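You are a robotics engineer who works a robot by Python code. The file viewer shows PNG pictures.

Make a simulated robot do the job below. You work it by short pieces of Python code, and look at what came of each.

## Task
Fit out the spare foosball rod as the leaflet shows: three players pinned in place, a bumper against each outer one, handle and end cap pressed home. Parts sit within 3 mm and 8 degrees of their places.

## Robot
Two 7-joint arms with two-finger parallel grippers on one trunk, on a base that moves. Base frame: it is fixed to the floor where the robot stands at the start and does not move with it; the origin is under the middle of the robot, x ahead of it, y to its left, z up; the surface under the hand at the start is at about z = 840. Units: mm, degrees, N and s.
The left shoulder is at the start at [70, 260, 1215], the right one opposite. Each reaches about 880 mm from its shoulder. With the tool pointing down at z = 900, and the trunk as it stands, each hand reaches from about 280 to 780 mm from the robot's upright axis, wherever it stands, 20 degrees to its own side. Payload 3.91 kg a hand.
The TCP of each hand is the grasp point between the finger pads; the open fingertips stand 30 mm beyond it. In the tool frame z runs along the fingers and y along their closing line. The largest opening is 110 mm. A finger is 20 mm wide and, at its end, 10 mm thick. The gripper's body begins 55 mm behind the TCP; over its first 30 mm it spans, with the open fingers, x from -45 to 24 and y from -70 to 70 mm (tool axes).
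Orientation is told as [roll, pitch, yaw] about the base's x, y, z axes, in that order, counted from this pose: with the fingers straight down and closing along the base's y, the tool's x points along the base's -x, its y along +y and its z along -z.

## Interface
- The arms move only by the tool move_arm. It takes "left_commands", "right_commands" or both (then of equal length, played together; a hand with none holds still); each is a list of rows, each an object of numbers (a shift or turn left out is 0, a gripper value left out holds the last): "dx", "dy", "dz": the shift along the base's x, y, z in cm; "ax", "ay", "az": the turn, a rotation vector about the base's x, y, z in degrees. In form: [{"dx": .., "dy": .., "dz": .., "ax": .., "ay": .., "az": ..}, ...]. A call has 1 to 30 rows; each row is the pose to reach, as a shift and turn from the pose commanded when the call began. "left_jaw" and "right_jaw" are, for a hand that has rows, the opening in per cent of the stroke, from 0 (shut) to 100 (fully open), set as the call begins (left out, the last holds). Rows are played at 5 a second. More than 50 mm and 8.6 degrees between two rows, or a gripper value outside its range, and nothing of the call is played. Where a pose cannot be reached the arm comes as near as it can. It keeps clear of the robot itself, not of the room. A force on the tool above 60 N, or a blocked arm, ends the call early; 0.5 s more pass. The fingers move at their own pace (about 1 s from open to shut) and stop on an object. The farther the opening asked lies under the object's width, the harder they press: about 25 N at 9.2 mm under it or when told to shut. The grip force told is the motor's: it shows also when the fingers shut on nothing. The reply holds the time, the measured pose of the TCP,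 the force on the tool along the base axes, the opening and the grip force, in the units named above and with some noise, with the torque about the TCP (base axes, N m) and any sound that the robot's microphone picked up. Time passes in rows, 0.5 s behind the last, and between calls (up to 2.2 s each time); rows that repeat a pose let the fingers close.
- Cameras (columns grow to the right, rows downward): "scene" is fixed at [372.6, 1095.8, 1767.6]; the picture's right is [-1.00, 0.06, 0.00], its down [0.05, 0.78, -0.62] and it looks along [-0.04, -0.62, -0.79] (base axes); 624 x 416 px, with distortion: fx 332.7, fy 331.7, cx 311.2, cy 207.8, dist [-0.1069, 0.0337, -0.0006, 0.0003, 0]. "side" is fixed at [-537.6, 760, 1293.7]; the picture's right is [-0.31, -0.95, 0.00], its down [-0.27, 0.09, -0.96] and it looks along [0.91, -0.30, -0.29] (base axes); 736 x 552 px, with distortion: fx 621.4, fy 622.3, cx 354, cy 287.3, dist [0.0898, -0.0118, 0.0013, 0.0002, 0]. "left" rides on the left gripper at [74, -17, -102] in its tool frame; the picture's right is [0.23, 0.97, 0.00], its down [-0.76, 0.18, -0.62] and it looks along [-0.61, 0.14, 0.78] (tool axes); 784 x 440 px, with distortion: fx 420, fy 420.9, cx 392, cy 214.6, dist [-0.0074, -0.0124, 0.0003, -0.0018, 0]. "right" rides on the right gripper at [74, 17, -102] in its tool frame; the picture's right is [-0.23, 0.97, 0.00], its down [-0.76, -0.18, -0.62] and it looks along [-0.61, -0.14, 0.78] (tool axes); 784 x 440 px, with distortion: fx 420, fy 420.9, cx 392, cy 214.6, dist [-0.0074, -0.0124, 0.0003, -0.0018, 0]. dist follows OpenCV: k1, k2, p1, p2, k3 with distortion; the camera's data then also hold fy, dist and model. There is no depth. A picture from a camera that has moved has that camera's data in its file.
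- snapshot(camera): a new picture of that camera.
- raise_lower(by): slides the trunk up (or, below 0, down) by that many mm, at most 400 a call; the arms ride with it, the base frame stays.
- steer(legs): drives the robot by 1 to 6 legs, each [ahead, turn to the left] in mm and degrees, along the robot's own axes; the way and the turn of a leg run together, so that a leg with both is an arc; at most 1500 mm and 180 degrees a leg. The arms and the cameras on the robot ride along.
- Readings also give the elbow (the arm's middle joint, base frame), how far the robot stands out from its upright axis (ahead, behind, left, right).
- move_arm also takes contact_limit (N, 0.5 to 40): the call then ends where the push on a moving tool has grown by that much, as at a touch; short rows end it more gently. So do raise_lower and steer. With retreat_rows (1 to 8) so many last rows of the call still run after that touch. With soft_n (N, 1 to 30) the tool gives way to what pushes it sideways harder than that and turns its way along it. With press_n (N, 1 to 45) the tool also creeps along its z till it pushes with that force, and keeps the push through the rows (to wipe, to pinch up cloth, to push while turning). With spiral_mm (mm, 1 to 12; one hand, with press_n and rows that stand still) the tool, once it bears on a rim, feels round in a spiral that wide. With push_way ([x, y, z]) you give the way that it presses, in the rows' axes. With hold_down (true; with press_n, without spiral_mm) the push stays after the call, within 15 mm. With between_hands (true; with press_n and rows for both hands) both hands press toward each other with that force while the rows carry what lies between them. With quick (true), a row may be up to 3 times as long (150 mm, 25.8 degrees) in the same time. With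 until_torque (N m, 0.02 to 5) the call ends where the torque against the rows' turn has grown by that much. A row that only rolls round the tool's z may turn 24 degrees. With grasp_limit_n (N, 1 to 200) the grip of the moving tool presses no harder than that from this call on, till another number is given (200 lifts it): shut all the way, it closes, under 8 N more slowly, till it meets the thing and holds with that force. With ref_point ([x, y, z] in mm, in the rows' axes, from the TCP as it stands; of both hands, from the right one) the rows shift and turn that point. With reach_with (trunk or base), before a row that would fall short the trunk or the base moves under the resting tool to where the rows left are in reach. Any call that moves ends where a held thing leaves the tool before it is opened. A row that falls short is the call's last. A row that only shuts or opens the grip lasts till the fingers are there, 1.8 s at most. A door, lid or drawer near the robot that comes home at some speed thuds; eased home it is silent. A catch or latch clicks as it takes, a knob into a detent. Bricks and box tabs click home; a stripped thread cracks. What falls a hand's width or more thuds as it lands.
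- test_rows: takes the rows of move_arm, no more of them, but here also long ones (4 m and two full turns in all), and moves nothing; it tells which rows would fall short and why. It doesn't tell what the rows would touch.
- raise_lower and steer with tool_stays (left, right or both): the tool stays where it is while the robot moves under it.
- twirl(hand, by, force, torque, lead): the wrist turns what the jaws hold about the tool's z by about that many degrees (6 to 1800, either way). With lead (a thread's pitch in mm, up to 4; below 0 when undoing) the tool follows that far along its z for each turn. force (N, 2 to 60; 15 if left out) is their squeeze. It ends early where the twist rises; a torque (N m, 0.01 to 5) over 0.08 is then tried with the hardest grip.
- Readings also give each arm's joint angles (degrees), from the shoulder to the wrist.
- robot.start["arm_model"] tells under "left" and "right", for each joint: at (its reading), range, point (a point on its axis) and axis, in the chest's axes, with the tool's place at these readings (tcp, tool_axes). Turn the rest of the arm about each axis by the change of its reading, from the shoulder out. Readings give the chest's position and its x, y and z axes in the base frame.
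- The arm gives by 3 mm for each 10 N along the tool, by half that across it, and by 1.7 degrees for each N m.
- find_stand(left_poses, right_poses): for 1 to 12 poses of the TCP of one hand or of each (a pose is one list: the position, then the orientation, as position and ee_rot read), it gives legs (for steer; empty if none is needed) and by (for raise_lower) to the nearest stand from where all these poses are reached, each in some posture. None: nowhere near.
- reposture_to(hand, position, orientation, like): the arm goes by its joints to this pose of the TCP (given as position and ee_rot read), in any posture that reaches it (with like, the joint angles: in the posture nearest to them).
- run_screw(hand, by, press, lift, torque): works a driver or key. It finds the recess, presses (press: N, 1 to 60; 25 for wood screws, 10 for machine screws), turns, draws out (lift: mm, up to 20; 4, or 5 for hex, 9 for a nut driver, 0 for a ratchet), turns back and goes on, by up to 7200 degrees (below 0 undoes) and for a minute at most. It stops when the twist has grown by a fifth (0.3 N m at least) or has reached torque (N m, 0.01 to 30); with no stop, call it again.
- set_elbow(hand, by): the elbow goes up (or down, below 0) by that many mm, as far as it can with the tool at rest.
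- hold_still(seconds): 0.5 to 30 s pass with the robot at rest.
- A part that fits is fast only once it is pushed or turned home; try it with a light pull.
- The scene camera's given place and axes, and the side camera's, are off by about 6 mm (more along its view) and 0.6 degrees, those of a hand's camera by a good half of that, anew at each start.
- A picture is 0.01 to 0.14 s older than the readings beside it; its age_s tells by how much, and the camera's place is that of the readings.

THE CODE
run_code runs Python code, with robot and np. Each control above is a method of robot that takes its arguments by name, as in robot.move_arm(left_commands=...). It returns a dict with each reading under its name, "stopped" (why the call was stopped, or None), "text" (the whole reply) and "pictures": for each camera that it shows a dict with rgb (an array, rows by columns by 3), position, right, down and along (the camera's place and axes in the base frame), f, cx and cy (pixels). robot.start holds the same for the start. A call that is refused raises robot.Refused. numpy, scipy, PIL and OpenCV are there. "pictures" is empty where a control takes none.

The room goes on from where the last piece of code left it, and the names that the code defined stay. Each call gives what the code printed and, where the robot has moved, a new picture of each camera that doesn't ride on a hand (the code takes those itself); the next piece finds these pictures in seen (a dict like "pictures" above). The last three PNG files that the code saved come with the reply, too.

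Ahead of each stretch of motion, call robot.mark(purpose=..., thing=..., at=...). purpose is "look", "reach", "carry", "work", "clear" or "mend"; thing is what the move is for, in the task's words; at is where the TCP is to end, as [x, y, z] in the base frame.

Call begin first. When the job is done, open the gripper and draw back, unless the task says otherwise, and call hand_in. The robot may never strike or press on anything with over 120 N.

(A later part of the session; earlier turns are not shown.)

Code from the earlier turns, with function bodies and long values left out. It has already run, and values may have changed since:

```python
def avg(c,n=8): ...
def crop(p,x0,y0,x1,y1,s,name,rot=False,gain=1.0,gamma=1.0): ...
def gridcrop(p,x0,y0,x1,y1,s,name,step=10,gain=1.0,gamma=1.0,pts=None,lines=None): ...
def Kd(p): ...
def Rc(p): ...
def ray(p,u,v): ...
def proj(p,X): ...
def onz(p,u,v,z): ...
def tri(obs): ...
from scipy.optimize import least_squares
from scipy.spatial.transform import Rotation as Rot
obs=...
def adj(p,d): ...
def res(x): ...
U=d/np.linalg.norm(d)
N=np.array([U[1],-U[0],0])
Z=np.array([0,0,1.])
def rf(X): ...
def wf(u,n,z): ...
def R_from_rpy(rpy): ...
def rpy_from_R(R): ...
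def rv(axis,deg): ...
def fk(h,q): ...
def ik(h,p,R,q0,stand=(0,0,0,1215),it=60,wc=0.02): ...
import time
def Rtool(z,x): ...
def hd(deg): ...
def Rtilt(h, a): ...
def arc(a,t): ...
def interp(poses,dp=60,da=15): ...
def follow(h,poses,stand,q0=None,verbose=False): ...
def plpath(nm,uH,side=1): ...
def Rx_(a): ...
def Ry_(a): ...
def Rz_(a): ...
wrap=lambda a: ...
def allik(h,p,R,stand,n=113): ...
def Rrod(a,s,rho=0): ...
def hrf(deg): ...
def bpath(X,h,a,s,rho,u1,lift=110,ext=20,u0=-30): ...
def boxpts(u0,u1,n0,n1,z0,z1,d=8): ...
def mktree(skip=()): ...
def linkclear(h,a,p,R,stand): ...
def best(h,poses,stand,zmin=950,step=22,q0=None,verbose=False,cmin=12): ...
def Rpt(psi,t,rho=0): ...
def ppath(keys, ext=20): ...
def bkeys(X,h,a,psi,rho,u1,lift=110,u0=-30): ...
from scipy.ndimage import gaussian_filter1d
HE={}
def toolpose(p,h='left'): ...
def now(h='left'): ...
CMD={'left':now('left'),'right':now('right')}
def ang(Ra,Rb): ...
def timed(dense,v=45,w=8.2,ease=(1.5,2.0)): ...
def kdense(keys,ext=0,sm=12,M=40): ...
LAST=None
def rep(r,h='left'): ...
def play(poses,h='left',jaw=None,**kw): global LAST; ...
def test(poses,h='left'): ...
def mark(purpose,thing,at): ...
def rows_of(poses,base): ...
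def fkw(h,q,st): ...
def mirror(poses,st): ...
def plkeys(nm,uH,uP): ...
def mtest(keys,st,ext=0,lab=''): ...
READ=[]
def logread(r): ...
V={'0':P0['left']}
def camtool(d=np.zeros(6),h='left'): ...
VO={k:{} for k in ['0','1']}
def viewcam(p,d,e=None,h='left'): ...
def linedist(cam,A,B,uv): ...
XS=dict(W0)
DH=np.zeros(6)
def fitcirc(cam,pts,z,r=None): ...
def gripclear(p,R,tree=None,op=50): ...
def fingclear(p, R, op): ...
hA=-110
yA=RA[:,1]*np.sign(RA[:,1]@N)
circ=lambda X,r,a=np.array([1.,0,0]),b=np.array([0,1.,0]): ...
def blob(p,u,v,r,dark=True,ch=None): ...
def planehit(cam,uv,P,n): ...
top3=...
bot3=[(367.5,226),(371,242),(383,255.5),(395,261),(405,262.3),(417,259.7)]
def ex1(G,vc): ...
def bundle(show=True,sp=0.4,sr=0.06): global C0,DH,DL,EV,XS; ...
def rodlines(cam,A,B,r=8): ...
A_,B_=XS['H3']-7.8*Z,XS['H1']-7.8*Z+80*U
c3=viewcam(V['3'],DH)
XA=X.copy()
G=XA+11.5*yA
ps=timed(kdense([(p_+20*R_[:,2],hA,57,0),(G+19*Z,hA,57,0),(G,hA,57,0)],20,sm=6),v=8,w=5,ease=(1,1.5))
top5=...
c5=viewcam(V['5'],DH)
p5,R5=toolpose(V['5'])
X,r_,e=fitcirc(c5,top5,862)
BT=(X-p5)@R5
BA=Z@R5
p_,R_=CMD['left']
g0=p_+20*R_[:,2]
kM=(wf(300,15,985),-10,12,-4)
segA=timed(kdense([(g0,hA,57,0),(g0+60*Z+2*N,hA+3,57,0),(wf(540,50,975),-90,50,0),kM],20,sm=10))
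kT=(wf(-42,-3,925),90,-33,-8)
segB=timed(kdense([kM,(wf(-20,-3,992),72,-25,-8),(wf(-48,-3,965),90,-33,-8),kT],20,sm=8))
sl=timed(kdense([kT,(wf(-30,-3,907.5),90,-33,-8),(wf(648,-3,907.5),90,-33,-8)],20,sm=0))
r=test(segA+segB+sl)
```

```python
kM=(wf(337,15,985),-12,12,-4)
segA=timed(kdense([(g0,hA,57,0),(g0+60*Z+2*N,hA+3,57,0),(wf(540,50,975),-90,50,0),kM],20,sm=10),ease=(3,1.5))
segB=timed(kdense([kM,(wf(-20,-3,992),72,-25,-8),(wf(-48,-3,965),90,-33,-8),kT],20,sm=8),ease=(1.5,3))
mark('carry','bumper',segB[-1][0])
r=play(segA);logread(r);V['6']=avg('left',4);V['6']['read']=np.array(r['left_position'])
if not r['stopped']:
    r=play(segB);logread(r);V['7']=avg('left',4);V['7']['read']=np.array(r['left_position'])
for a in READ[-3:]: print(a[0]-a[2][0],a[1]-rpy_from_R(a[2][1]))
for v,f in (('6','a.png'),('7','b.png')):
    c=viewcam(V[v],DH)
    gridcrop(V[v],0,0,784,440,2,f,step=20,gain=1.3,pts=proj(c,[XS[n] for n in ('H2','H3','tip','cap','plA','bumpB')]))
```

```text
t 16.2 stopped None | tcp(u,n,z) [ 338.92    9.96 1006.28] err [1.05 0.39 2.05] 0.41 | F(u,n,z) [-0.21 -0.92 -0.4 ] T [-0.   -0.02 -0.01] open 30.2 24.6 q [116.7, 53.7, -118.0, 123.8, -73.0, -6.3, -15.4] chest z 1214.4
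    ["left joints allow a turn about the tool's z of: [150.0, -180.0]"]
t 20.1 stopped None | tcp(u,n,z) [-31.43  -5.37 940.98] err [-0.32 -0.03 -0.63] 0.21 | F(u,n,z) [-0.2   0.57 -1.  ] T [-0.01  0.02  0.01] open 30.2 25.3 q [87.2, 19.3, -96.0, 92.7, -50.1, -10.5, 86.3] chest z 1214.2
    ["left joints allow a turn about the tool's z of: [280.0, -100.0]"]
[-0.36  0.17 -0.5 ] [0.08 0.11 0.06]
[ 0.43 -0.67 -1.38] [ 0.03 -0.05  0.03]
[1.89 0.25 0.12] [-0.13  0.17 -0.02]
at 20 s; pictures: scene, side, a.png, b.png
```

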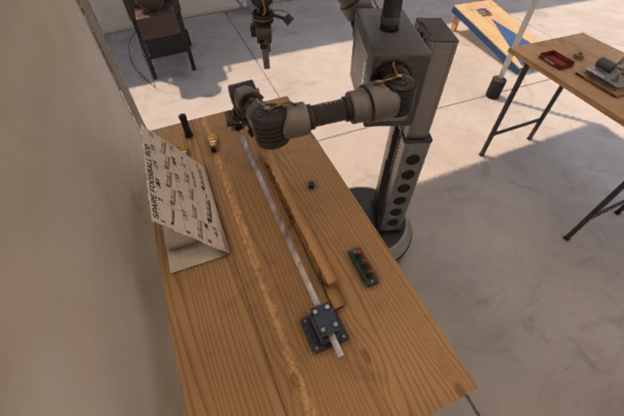

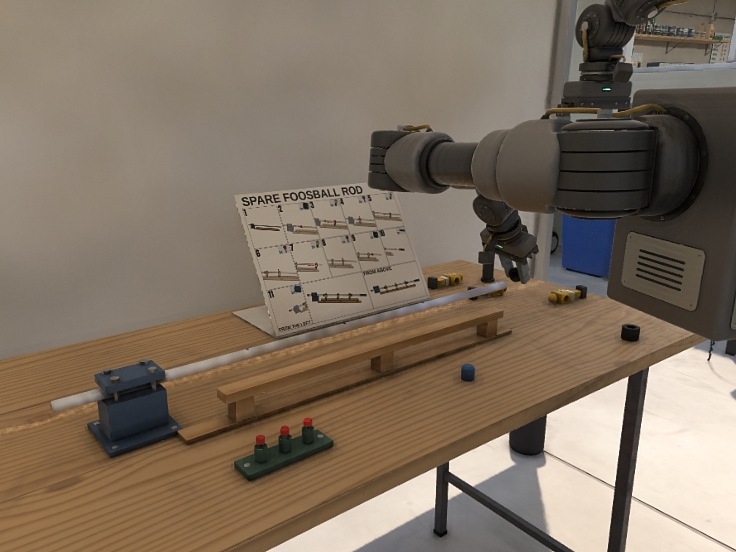

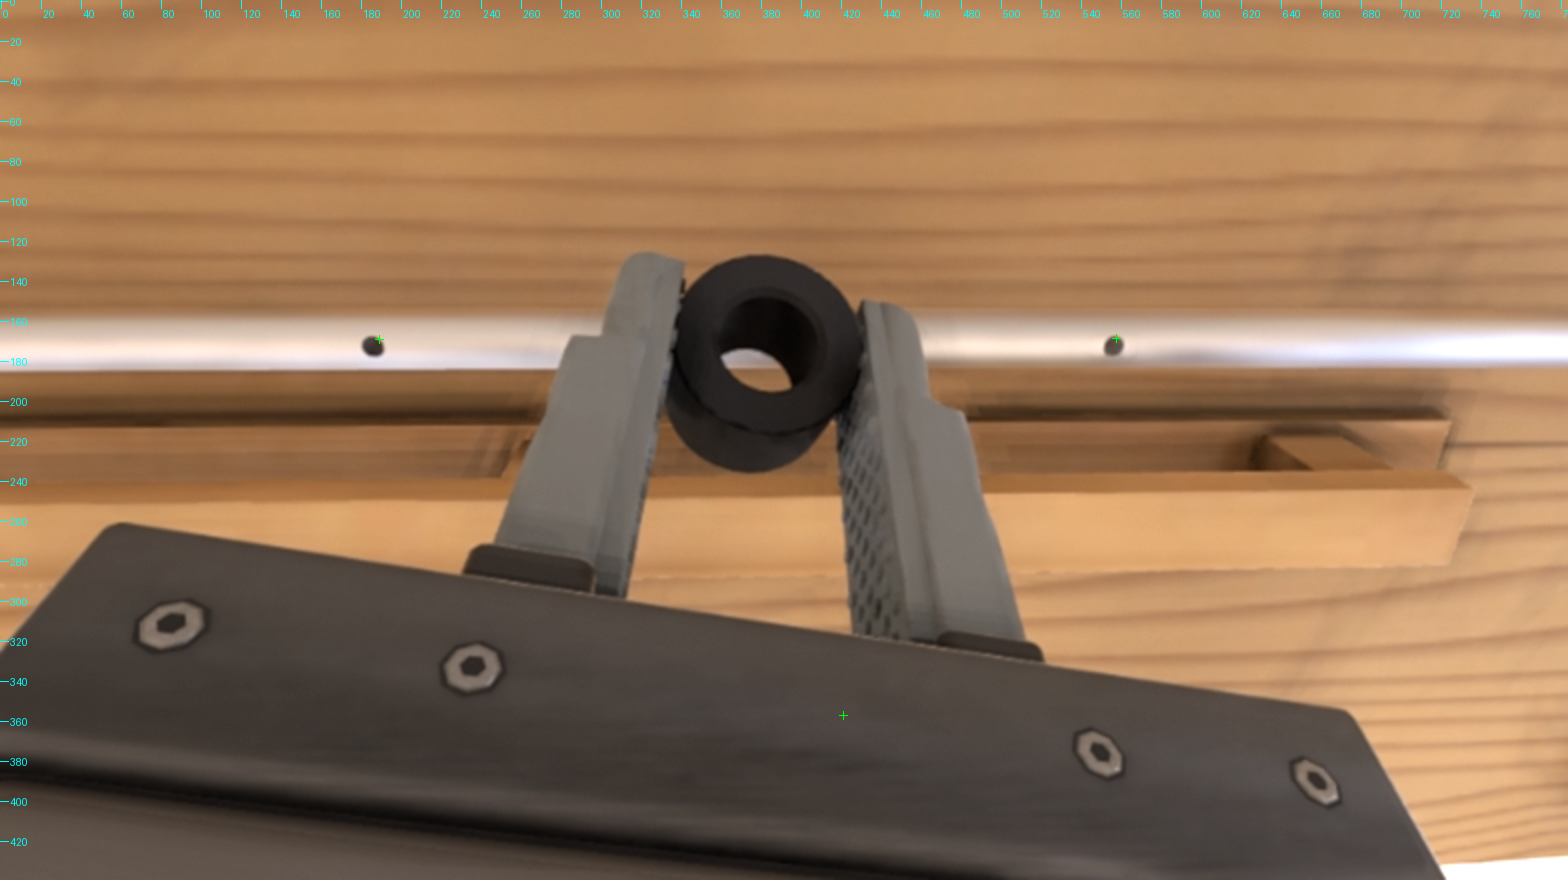

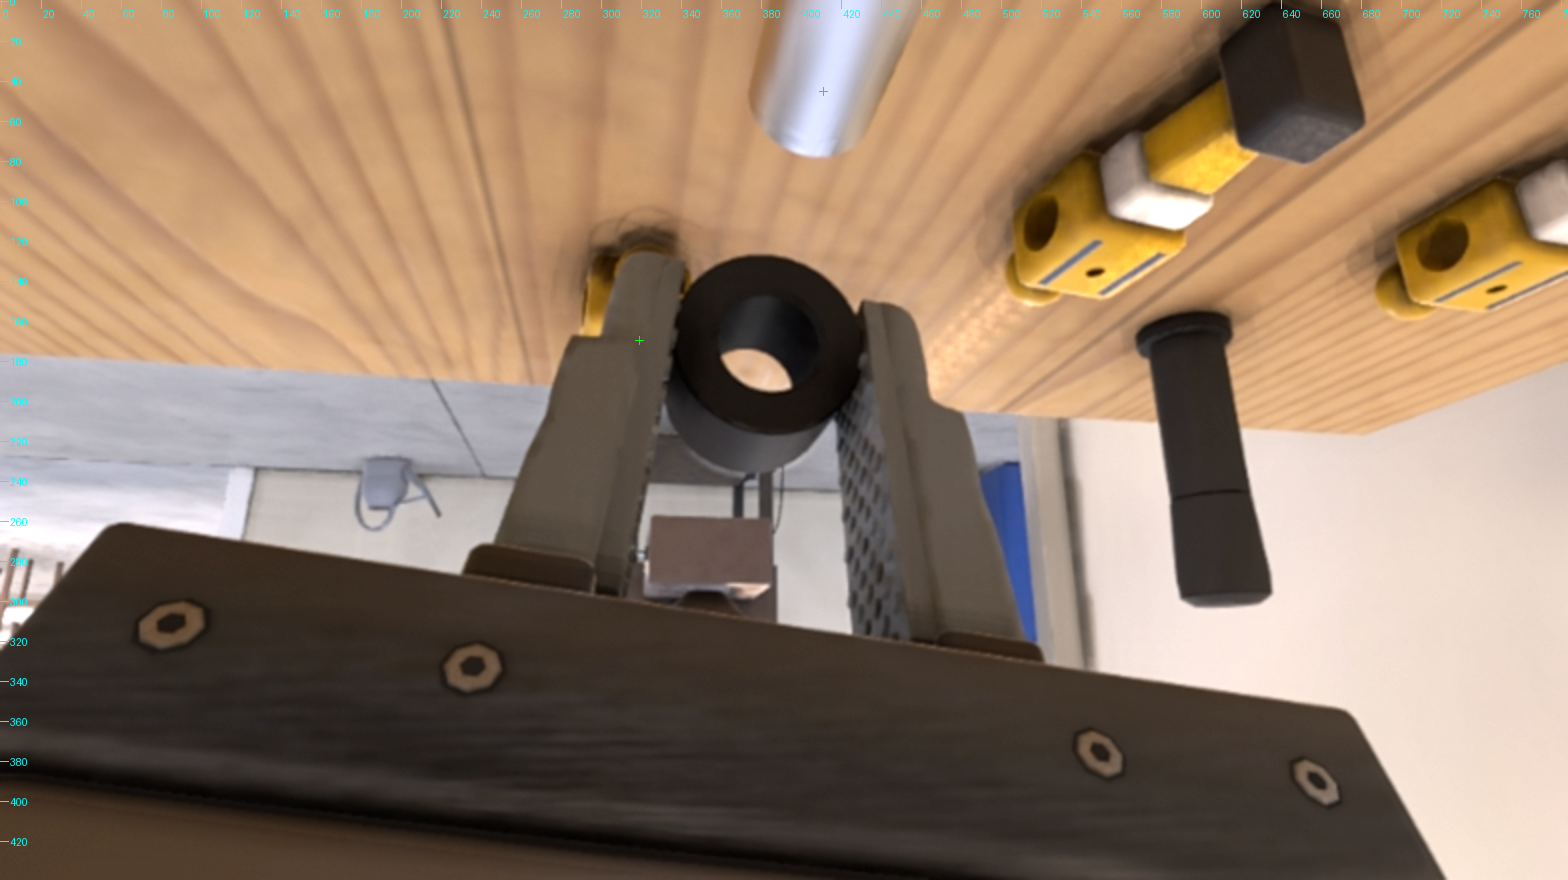

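```python
gridcrop(V['7'],350,0,470,100,12,'a.png',step=5,gain=1.0)
print(blob(V['6'],186,172.3,8.5),blob(V['6'],556.3,172.3,8.5),blob(V['7'],547.3,135.4,5),blob(V['7'],748,143.8,6))
gridcrop(V['6'],150,140,260,200,12,'b.png',step=5,gain=1.0)
gridcrop(V['7'],490,0,784,310,4,'c.png',step=10,gain=1.3)
```

```text
(np.float64(186.02), np.float64(172.81), np.float64(10.13)) (np.float64(556.27), np.float64(173.49), np.float64(10.04)) (np.float64(547.1), np.float64(135.7), np.float64(5.77)) (np.float64(747.73), np.float64(144.25), np.float64(5.66))
at 20 s; pictures: a.png, b.png, c.png
```

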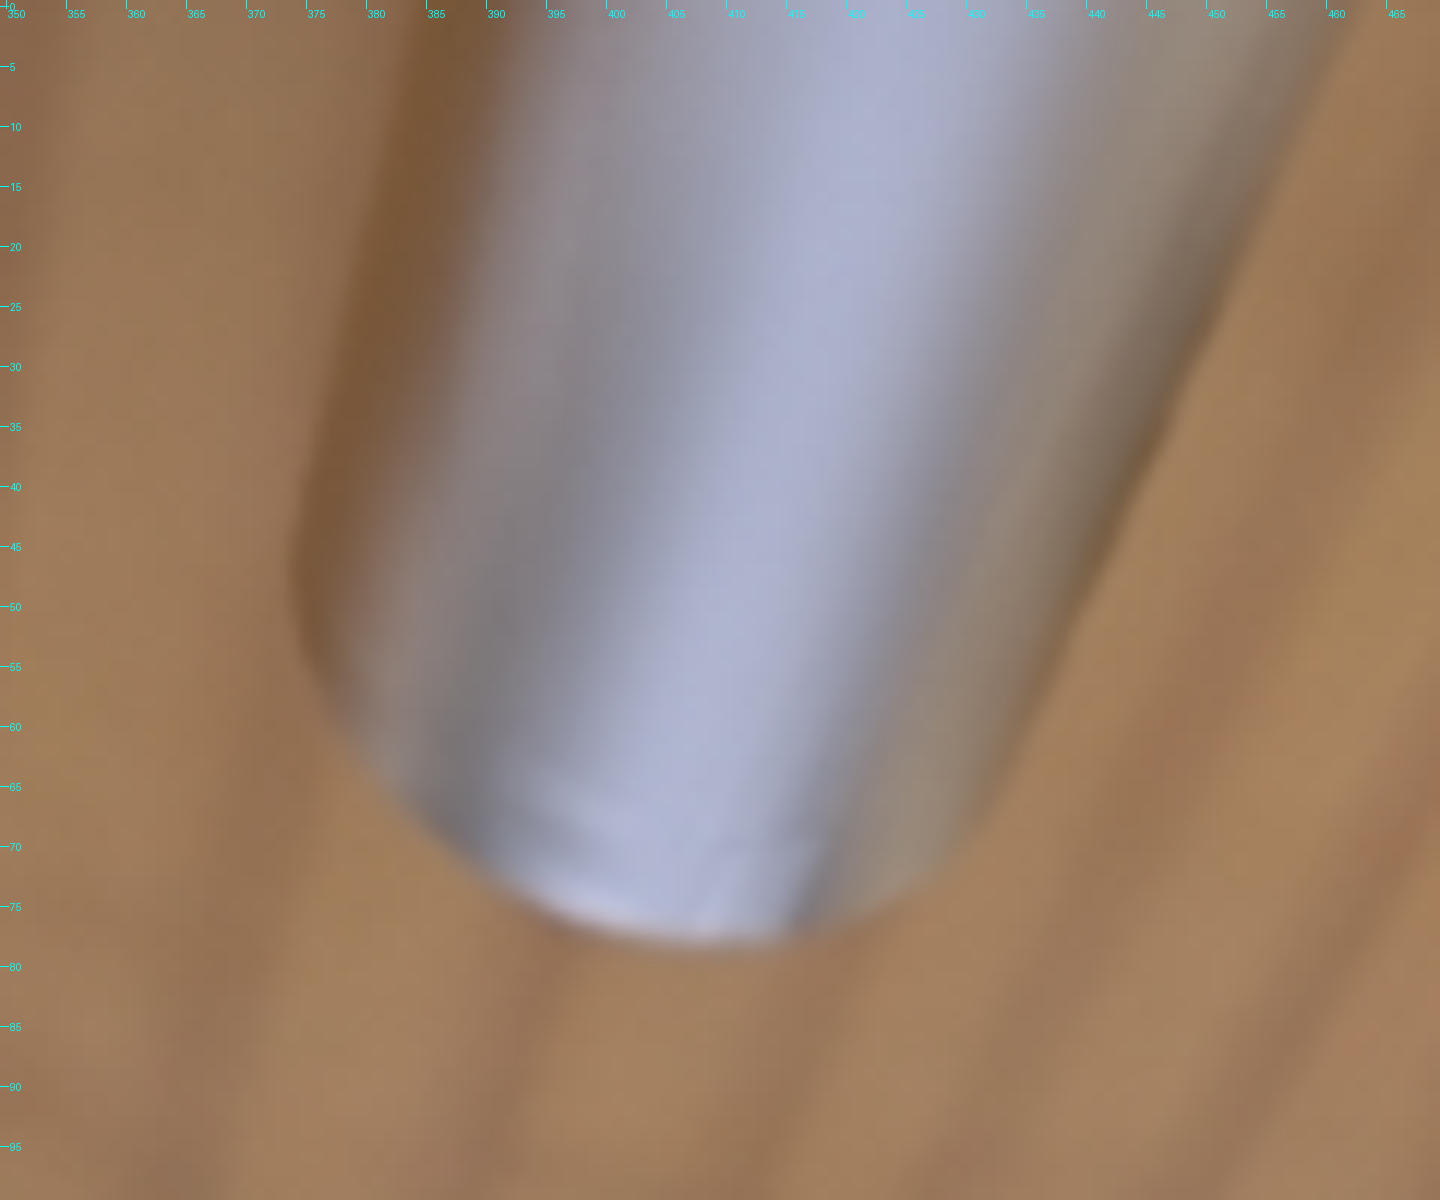

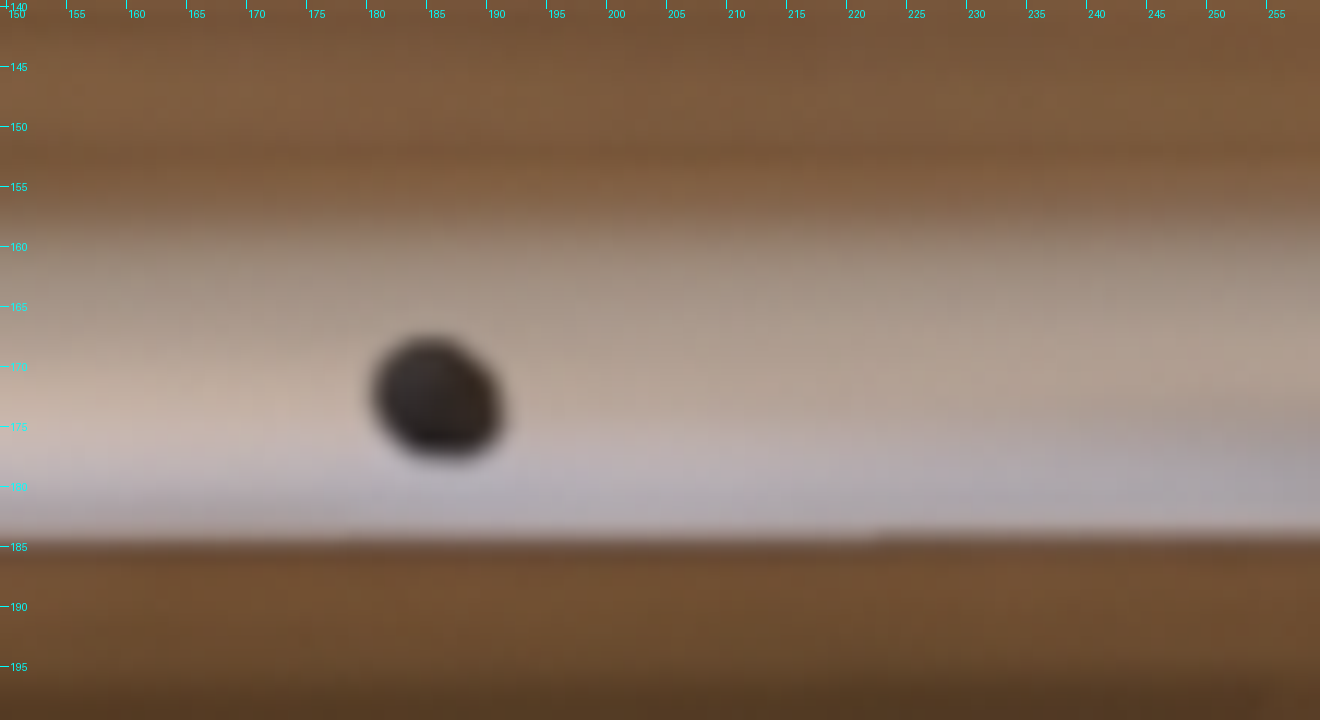

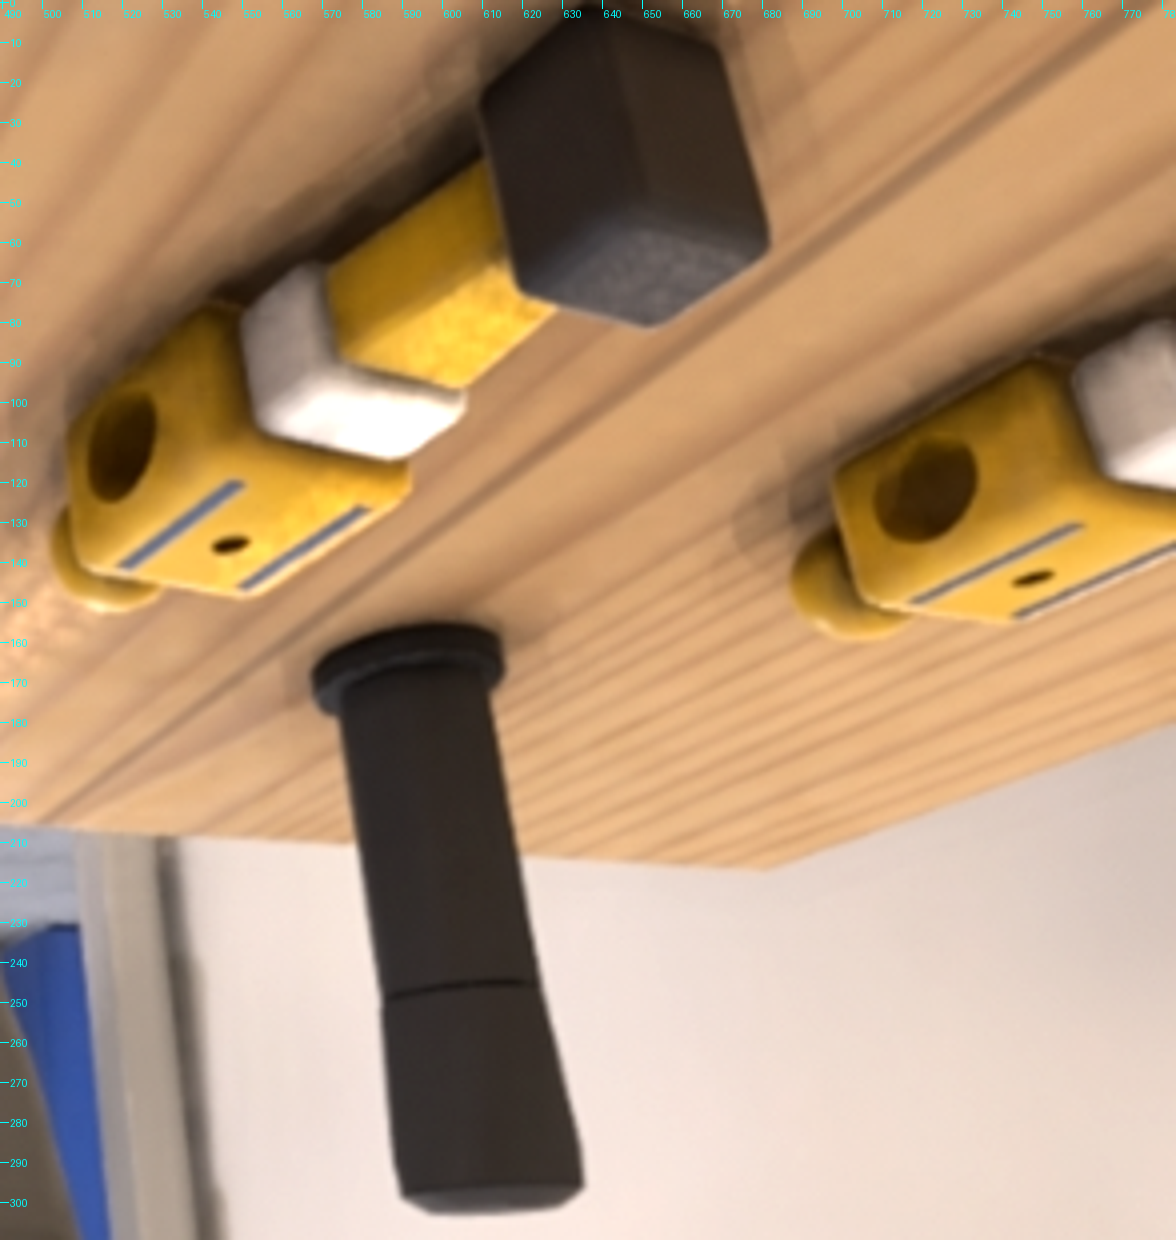

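```python
V['0']['read']=np.array([414.4,478.0,1211.9])
for v,i in (('1',0),('2',1),('3',2),('4',3)): V[v]['read']=READ[i][0]
def toolpose(p,h='left'):
    R=Rc(p)@HE[h][1].T;t=np.array(p['position'])-R@HE[h][0]
    if 'read' in p: t=0.2*t+0.8*p['read']
    return t,R
def now(h='left'):
    p=robot.snapshot(camera=h)['pictures'][h]
    if LAST is not None: p['read']=np.array(LAST[h+'_position'])
    return toolpose(p,h)
def look(name,n=4):
    V[name]=avg('left',n);V[name]['read']=np.array(LAST['left_position']);return viewcam(V[name],DH)
VO['6']={'H2':(186.0,172.8),'H3':(556.3,172.5)}
VO['7']={'plB':(547.1,135.6),'plC':(747.8,144.1),'htop':(612,299)}
EDG={'7':[(384,0),(379.3,20),(374.5,42),(462.5,0),(453.3,20),(444.3,40),(437,57)],'6':[(150,184.7),(255,184.2)],'2':[(646,40),(650.5,340),(690.7,20),(715.7,380)],'3':[(617,345),(665.3,299.5),(639.5,229.5)]}
RIM={'7':[(375,55),(380,64),(390,73),(400,77.5),(408,78.6),(416,77.8),(424,74.8),(431,69)]}
obs['rpar']={};XS['rpar']=np.array([7.95,0.,0])
def ex2(G,vc):
    rr,ut,_=G['rpar'];d=G['H1']-G['H3'];d/=np.linalg.norm(d);A=G['H3']-(rr-0.2)*Z;T=A-(240+ut)*d;r=[]
    for v,pts in EDG.items():
        o=vc[v]['position']
        for q in pts:
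            w=np.cross(ray(vc[v],*q),d);r.append((abs((o-A)@w)/np.linalg.norm(w)-rr)/0.2)
    for v,pts in RIM.items():
        r+=[(np.linalg.norm(planehit(vc[v],q,T,d)-T)-rr)/0.25 for q in pts]
    return r+[(rr-7.95)/0.1,G['rpar'][2]]+list((G['tip']-T)/1.0)
def ex1(G,vc):
    r=[];X=G['bumpA2'];rad,hh,_=G['bpar']
    for v,pts,dz in (('3',top3,0),('3',bot3,hh)):
        r+=[(np.linalg.norm(onz(vc[v],*q,X[2]-dz)[:2]-X[:2])-rad)/0.3 for q in pts]
    r+=[(np.linalg.norm(onz(vc['1'],341.3,203.8,X[2])-onz(vc['1'],386.4,203.8,X[2]))/2-rad)/0.2]
    return r+[(X[2]-G['bumpA'][2])/0.1,G['bpar'][2]]
EXTRA=[ex1,ex2]
t0=time.time();bundle(sp=0.5);print(time.time()-t0)
for n in ['H1','H2','H3','tip','end','bumpA2','cap','plA','plB','plC','pin1','htop']: print(n,rf(XS[n]))
print(XS['bpar'],XS['rpar'])
```

```text
hand-eye [ 3.97  1.48  2.07 -0.03  0.17 -0.49] finger [ 9.78 29.81 -0.17 -0.1  -0.18]
scene 1.7458701402020154 
side 0.8454368079001142 
right 0.4232186180386748 
0 {'H1': [-0.1, 0.0], 'H2': [0.0, -0.2], 'H3': [0.2, -0.4], 'b1': [-0.5, -0.1], 's1': [-0.1, 0.2], 'bumpA': [0.3, 0.3], 'plC': [-0.1, 0.3], 'lf1': [0.5, 0.1], 'lf2': [-0.1, 0.0]} [ 0.03  0.01 -0.04 -0.01 -0.07 -0.01]
1 {'bumpA': [0.1, 0.6], 'H2': [0.1, 0.4], 'lf2': [0.1, 0.5], 'cap': [-0.1, 0.2]} [-0.17  0.01  0.01  0.01  0.14 -0.05]
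2 {} [ 0.02  0.01 -0.01  0.   -0.    0.01]
3 {'H1': [0.5, 1.2], 'lf2': [-0.6, 0.9]} [ 0.23  0.75 -0.33  0.05 -0.03  0.  ]
6 {'H2': [0.4, 0.0], 'H3': [0.6, -0.4]} [ 0.32 -0.04 -0.08 -0.04 -0.17 -0.01]
7 {'plB': [0.4, -0.5], 'plC': [-0.0, 0.1], 'htop': [-0.5, -2.3]} [-0.03  0.24 -0.43  0.06  0.32  0.01]
fing [ 1.5 -1.4  0.4  1.   0.1 -1.  -0.8 -0.9  1.  -1.   0.7  0.1] 
ex1 0.8 
ex2 1.5 
22.997876405715942
H1 [622.2   -3.31 915.69]
H2 [432.29  -3.21 915.81]
H3 [242.26  -3.29 916.  ]
tip [  2.16  -3.05 906.95]
end [902.1   -2.69 908.74]
bumpA2 [581.97  41.82 862.  ]
cap [ 301.34 -175.96  859.29]
plA [-183.71  -21.77  862.08]
plB [-105.77  106.83  862.16]
plC [-90.97 233.88 862.16]
pin1 [ 709.7  -194.05  880.33]
htop [-184.85  195.53  942.82]
[15.79 22.93 -0.  ] [7.98 0.17 0.  ]
at 20 s; pictures: none, as the robot has not moved
```

```python
d=XS['H1']-XS['H3'];d[2]=0;U=d/np.linalg.norm(d);N=np.array([U[1],-U[0],0]);O=XS['H3']-240.1*U;O[2]=0;ZR=908.0
print(U,O,np.degrees(np.arctan2(N[1],N[0])))
def fittip(cam,edges,rim,rr=7.98,x0=(0,0,908)):
    def f(x):
        T=wf(*x);o=cam['position'];r=[]
        for q in edges: w=np.cross(ray(cam,*q),U);r.append(abs((o-T)@w)/np.linalg.norm(w)-rr)
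        return r+[np.linalg.norm(planehit(cam,q,T,U)-T)-rr for q in rim]
    s=least_squares(f,x0);return s.x,np.round(s.fun,2)
c7=viewcam(V['7'],DH);p7,R7=toolpose(V['7'])
for rr in (7.9,8.0): print(rr,fittip(c7,EDG['7'],RIM['7'],rr))
print('bumper face centre',rf(p7+R7@BT),'axis',rf(O+R7@BA))
```

```text
[-0.33  0.94  0.  ] [583.82  45.52   0.  ] 19.40084225013442
7.9 (array([  0.33,  -0.08, 909.37]), array([ 0.02,  0.04, -0.01, -0.01, -0.04, -0.03,  0.05, -0.03, -0.06, -0.01,  0.07,  0.03, -0.02, -0.03,  0.04]))
8.0 (array([ -0.75,   0.19, 908.47]), array([ 0.02,  0.04, -0.01, -0.01, -0.04, -0.03,  0.05, -0.03, -0.06, -0.01,  0.07,  0.03, -0.02, -0.03,  0.04]))
bumper face centre [-38.81   1.96 925.12] axis [1. 0. 0.]
at 20 s; pictures: none, as the robot has not moved
```

```python
def align(R,a,target):
    v=R@a;w=np.cross(v,target);s=np.linalg.norm(w)
    return R if s<1e-9 else Rot.from_rotvec(w/s*np.arctan2(s,v@target)).as_matrix()@R
def line(pts,R,b,v=45,w=8,ease=(1.5,2),sm=0,start=None):
    p0,R0=start or CMD['left'];K=np.array([p0+R0@b]+list(pts));M=30
    D=np.vstack([K[i]+(K[i+1]-K[i])*np.linspace(0,1,M,endpoint=False)[:,None] for i in range(len(K)-1)]+[K[-1:]])
    if sm and len(K)>2:
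        pad=min(4*sm,len(D)-2);E=np.vstack([2*D[0]-D[pad:0:-1],D,2*D[-1]-D[-2:-pad-2:-1]]);D=gaussian_filter1d(E,sm,axis=0,truncate=3.9)[pad:-pad]
    wv=Rot.from_matrix(R@R0.T).as_rotvec();out=[]
    for i,X in enumerate(D):
        Ri=Rot.from_rotvec(wv*min(1,i/M)).as_matrix()@R0;out.append((X-Ri@b,Ri))
    return timed(out,v,w,ease)
RB=align(Rpt(90,-33,-8),BA,U)
CMD['left']=now()
ps=line([wf(-22,0,908.6),wf(-7,0,908.6)],RB,BT,v=12,sm=6)
mark('carry','bumper',wf(640,0,908)-RB@BT)
r=play(ps);c8=look('8');p8,R8=toolpose(V['8'])
print('face',rf(p8+R8@BT),rf(O+R8@BA))
gridcrop(V['8'],310,60,470,250,7,'a.png',step=5,gain=1.4,gamma=0.8,lines=[proj(c8,circ(wf(0,0,908.5),7.98,N,Z))])
```

```text
t 21.6 stopped None | tcp(u,n,z) [ -1.49  -5.09 924.7 ] err [ 0.58 -2.48  0.16] 0.21 | F(u,n,z) [-0.68  1.03 -0.4 ] T [ 0.02 -0.    0.02] open 30.2 25.0 q [85.2, 24.2, -96.4, 97.5, -49.0, -12.5, 84.8] chest z 1214.2
    ["left joints allow a turn about the tool's z of: [270.0, -90.0]"]
face [ -6.37  -2.52 908.74] [1. 0. 0.]
at 22 s; pictures: scene, side, a.png
```

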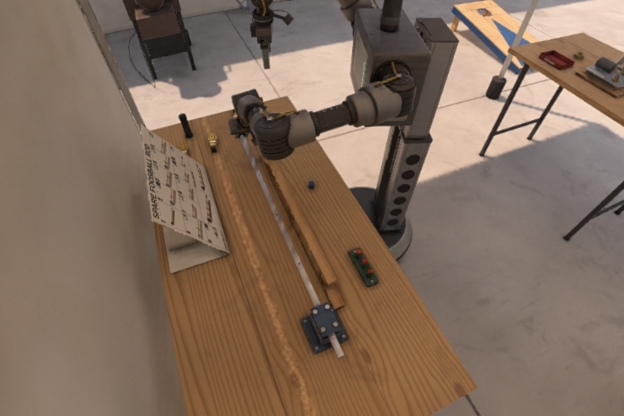

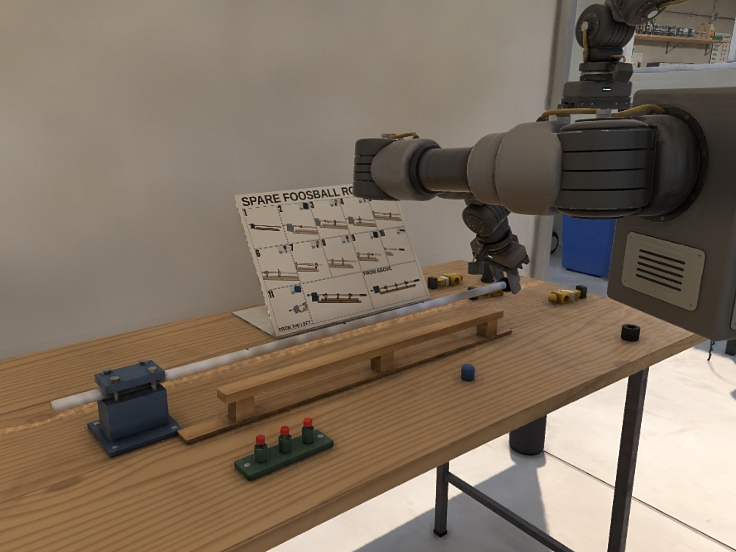

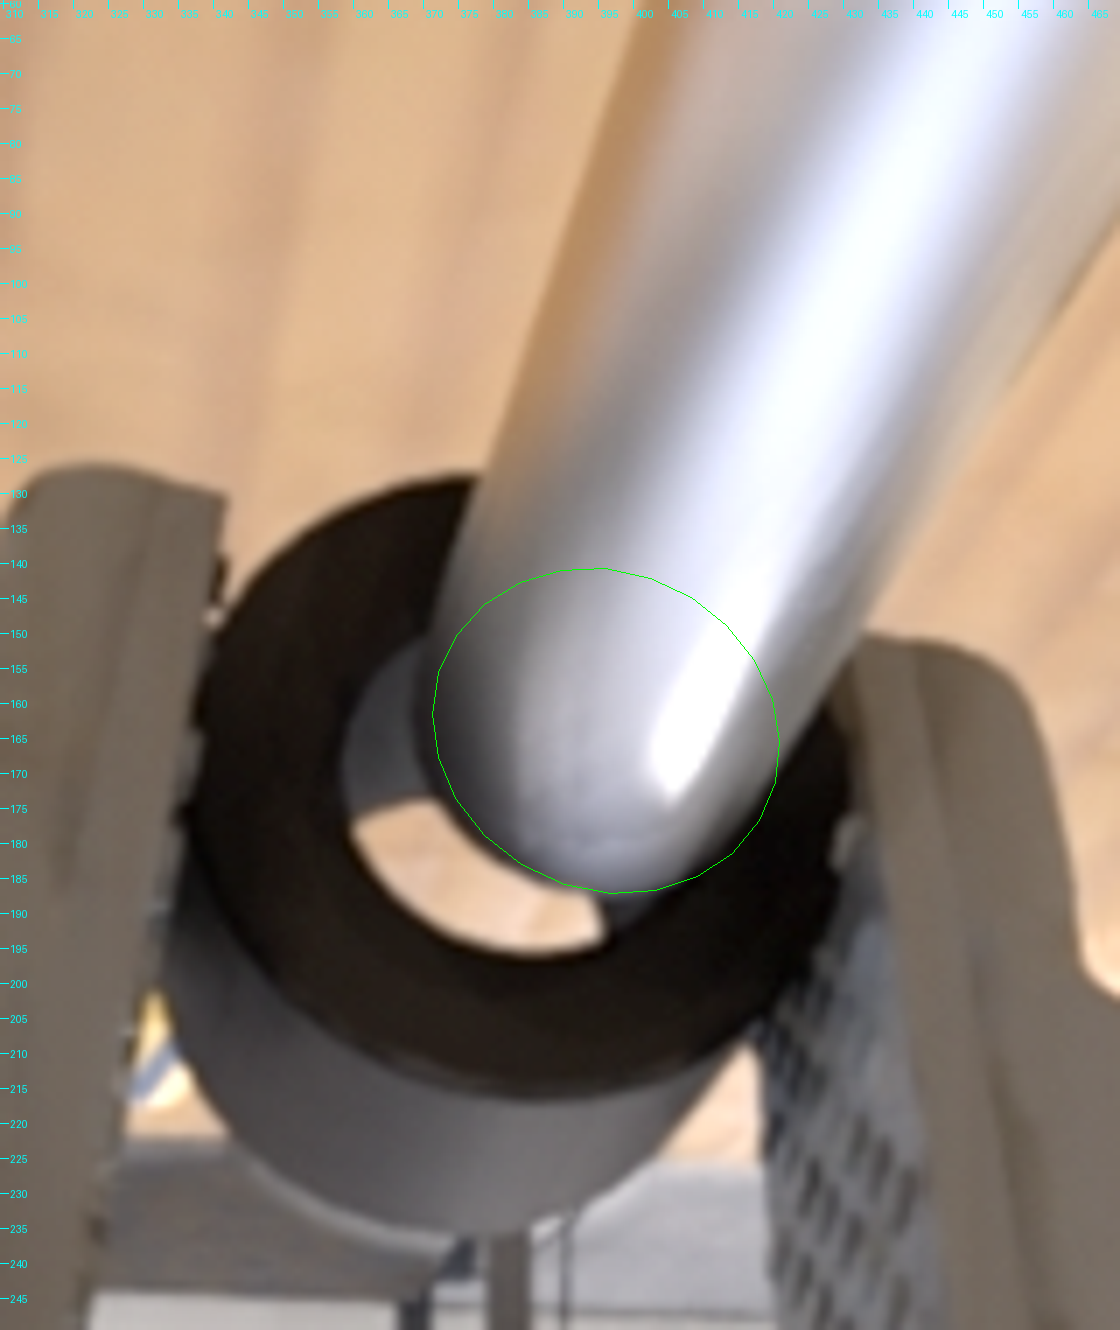

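```python
EDG['8']=[(399.5,60),(389,95),(378.3,127),(370.5,148),(469.5,93),(445.5,128),(424.5,162)]
RIM['8']=[(366.3,161),(368.5,170),(373,177),(381,183),(391,186.7),(399,187.6),(407,186),(414,180)]
x,e=fittip(c8,EDG['8'],RIM['8']);print(x,e)
face=rf(p8+R8@BT);dn=x[1]-face[1];dz=x[2]-face[2];print('correction',dn,dz,'gap',x[0]-face[0])
```

```text
[  3.24  -1.66 910.05] [ 0.   -0.21 -0.18  0.05  0.08 -0.25 -0.14  0.33  0.15  0.02 -0.22 -0.21  0.05  0.3   0.16]
correction 0.8517535431891963 1.315749027368497 gap 9.61572692614061
at 22 s; pictures: none, as the robot has not moved
```

```python
def fittip(cam,edges,rim,rr=7.98,u0=0,su=0.3):
    def f(x):
        T=wf(*x);o=cam['position'];r=[]
        for q in edges: w=np.cross(ray(cam,*q),U);r.append(abs((o-T)@w)/np.linalg.norm(w)-rr)
        return r+[np.linalg.norm(planehit(cam,q,T,U)-T)-rr for q in rim]+[(x[0]-u0)/su]
    s=least_squares(f,(0,0,908));return s.x,np.round(s.fun,2)
for u0 in (-0.5,0.5,1.5): print(fittip(c8,EDG['8'],RIM['8'],u0=u0))
x,e=fittip(c8,EDG['8'],RIM['8'],u0=0.5)
dn=x[1]-face[1];dz=x[2]-face[2];print(dn,dz)
nC,zC=0+dn,908.6+dz
ps=line([wf(-3,nC,zC),wf(32,nC,zC)],RB,BT,v=4.5,ease=(1,1))
r=play(ps,contact_limit=7);c9=look('9');p9,R9=toolpose(V['9']);print('face',rf(p9+R9@BT))
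gridcrop(V['9'],310,60,470,250,6,'a.png',step=5,gain=1.4,gamma=0.8)
```

```text
(array([ -0.49,  -1.05, 908.61]), array([ 0.2 , -0.02,  0.01,  0.25,  0.31, -0.03,  0.08,  0.45,  0.15, -0.05, -0.34, -0.3 ,  0.02,  0.37,  0.36,  0.03]))
(array([  0.51,  -1.21, 908.99]), array([ 0.15, -0.07, -0.04,  0.2 ,  0.25, -0.09,  0.03,  0.42,  0.15, -0.03, -0.31, -0.28,  0.03,  0.35,  0.3 ,  0.02]))
(array([  1.5 ,  -1.38, 909.38]), array([ 0.1 , -0.12, -0.09,  0.14,  0.19, -0.15, -0.03,  0.39,  0.15, -0.02, -0.27, -0.25,  0.03,  0.33,  0.25,  0.01]))
1.3029280130720686 0.2580765584850724
t 24.0 stopped None | tcp(u,n,z) [ 37.63  -3.04 924.85] err [ 0.71 -1.74  0.05] 0.15 | F(u,n,z) [-0.36  0.72  1.  ] T [-0.05 -0.03  0.02] open 30.2 24.3 q [85.3, 30.0, -97.0, 102.5, -48.3, -12.5, 83.7] chest z 1215.6
    ["left joints allow a turn about the tool's z of: [270.0, -90.0]"]
face [ 32.75  -0.44 908.9 ]
at 24 s; pictures: scene, side, a.png
```

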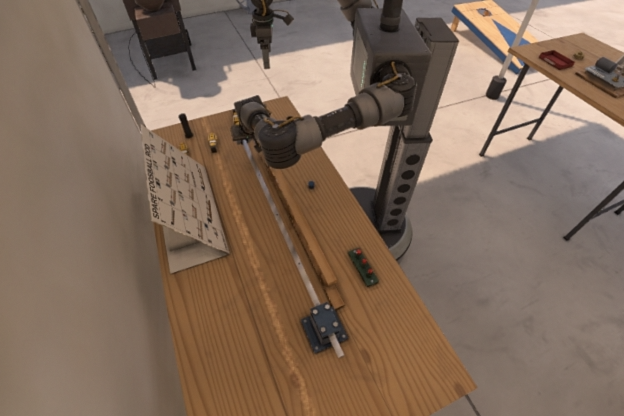

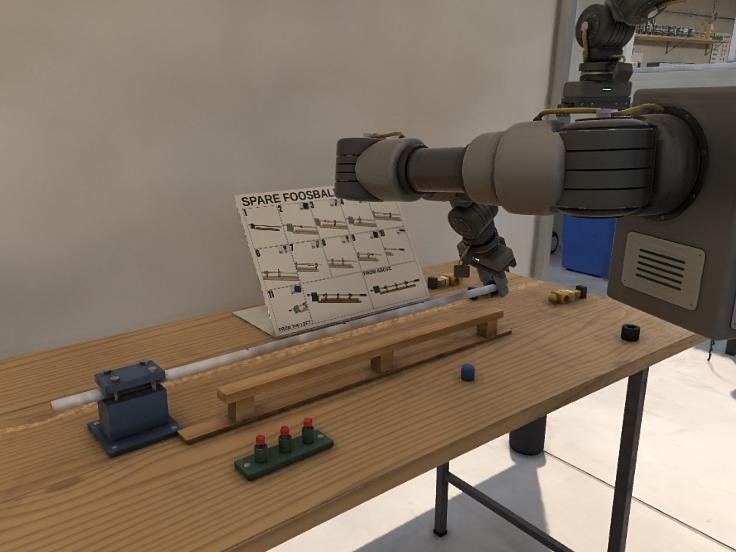

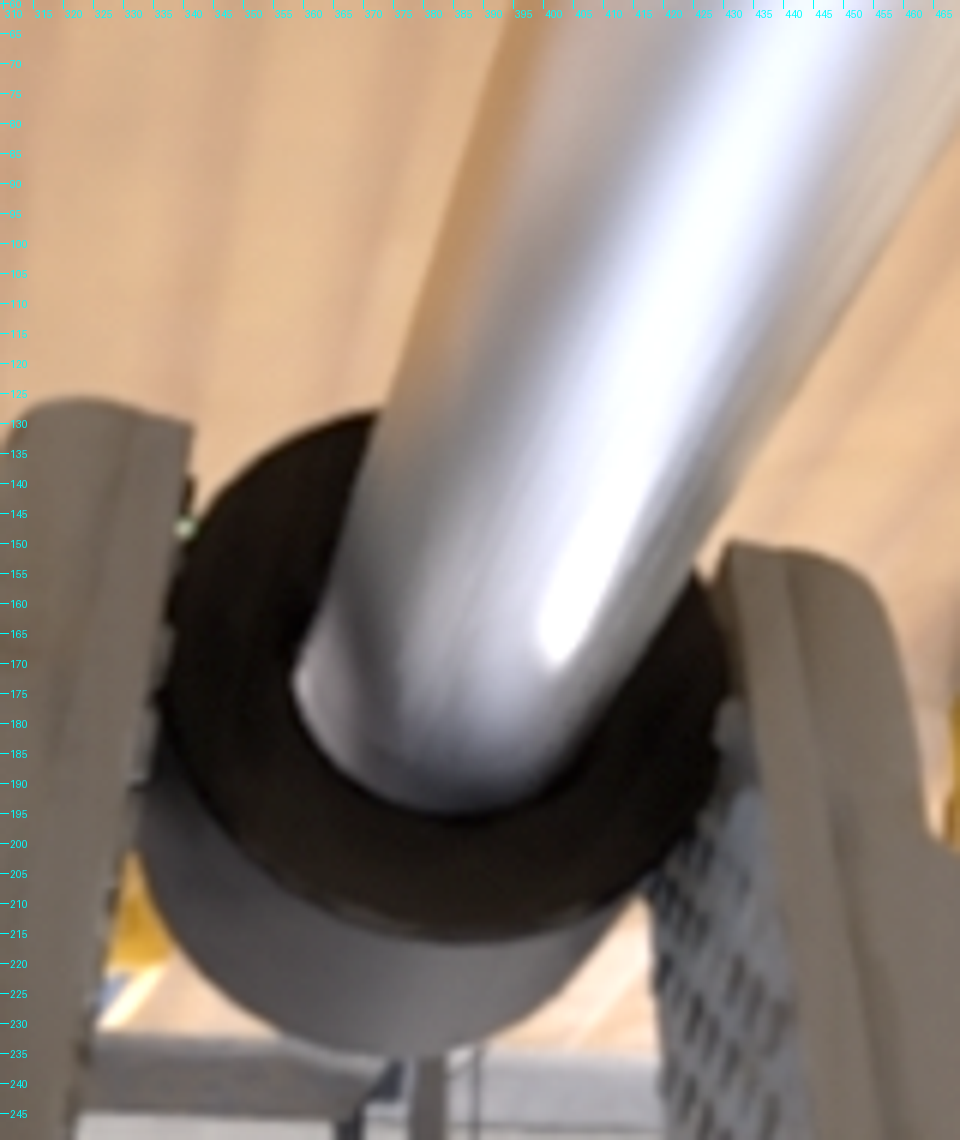

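```python
nC-=0.1;zC=908.7
ps=line([wf(320,nC,zC-0.1)],RB,BT,v=25,ease=(3,2))
r=play(ps)
F=np.array(r['left_ft_force'])
if not r['stopped'] and np.linalg.norm(F)<8:
    dn=0.12*F@N;dz=0.2*F[2];nC+=dn*(abs(F@N)>1.5);zC+=dz*(abs(F[2])>1.5)-0.2
    ps=line([wf(600,nC,zC)],RB,BT,v=28,ease=(2,2.5));r=play(ps)
c10=look('10');p10,R10=toolpose(V['10']);print('face',rf(p10+R10@BT))
gridcrop(V['10'],280,0,560,250,5,'a.png',step=10,gain=1.2,gamma=0.9,pts=proj(c10,[XS['H1']]))
```

```text
t 27.3 stopped None | tcp(u,n,z) [324.38  -2.14 924.85] err [-0.55 -0.73  0.31] 0.15 | F(u,n,z) [-0.34 -0.23  1.7 ] T [-0.02 -0.05 -0.02] open 30.2 24.9 q [85.8, 72.9, -99.3, 116.6, -46.0, 2.7, 58.7] chest z 1211.7
    ["left joints allow a turn about the tool's z of: [230.0, -110.0]"]
t 30.2 stopped None | tcp(u,n,z) [604.54  -2.03 925.12] err [-0.39 -0.63  0.33] 0.33 | F(u,n,z) [-2.01  1.2   3.2 ] T [ 0.   -0.03  0.03] open 30.2 24.6 q [81.3, 92.5, -94.1, 85.0, -61.5, 32.1, 14.3] chest z 1211.5
    ["left joints allow a turn about the tool's z of: [180.0, -150.0]"]
face [599.55   0.63 909.2 ]
at 30 s; pictures: scene, side, a.png
```

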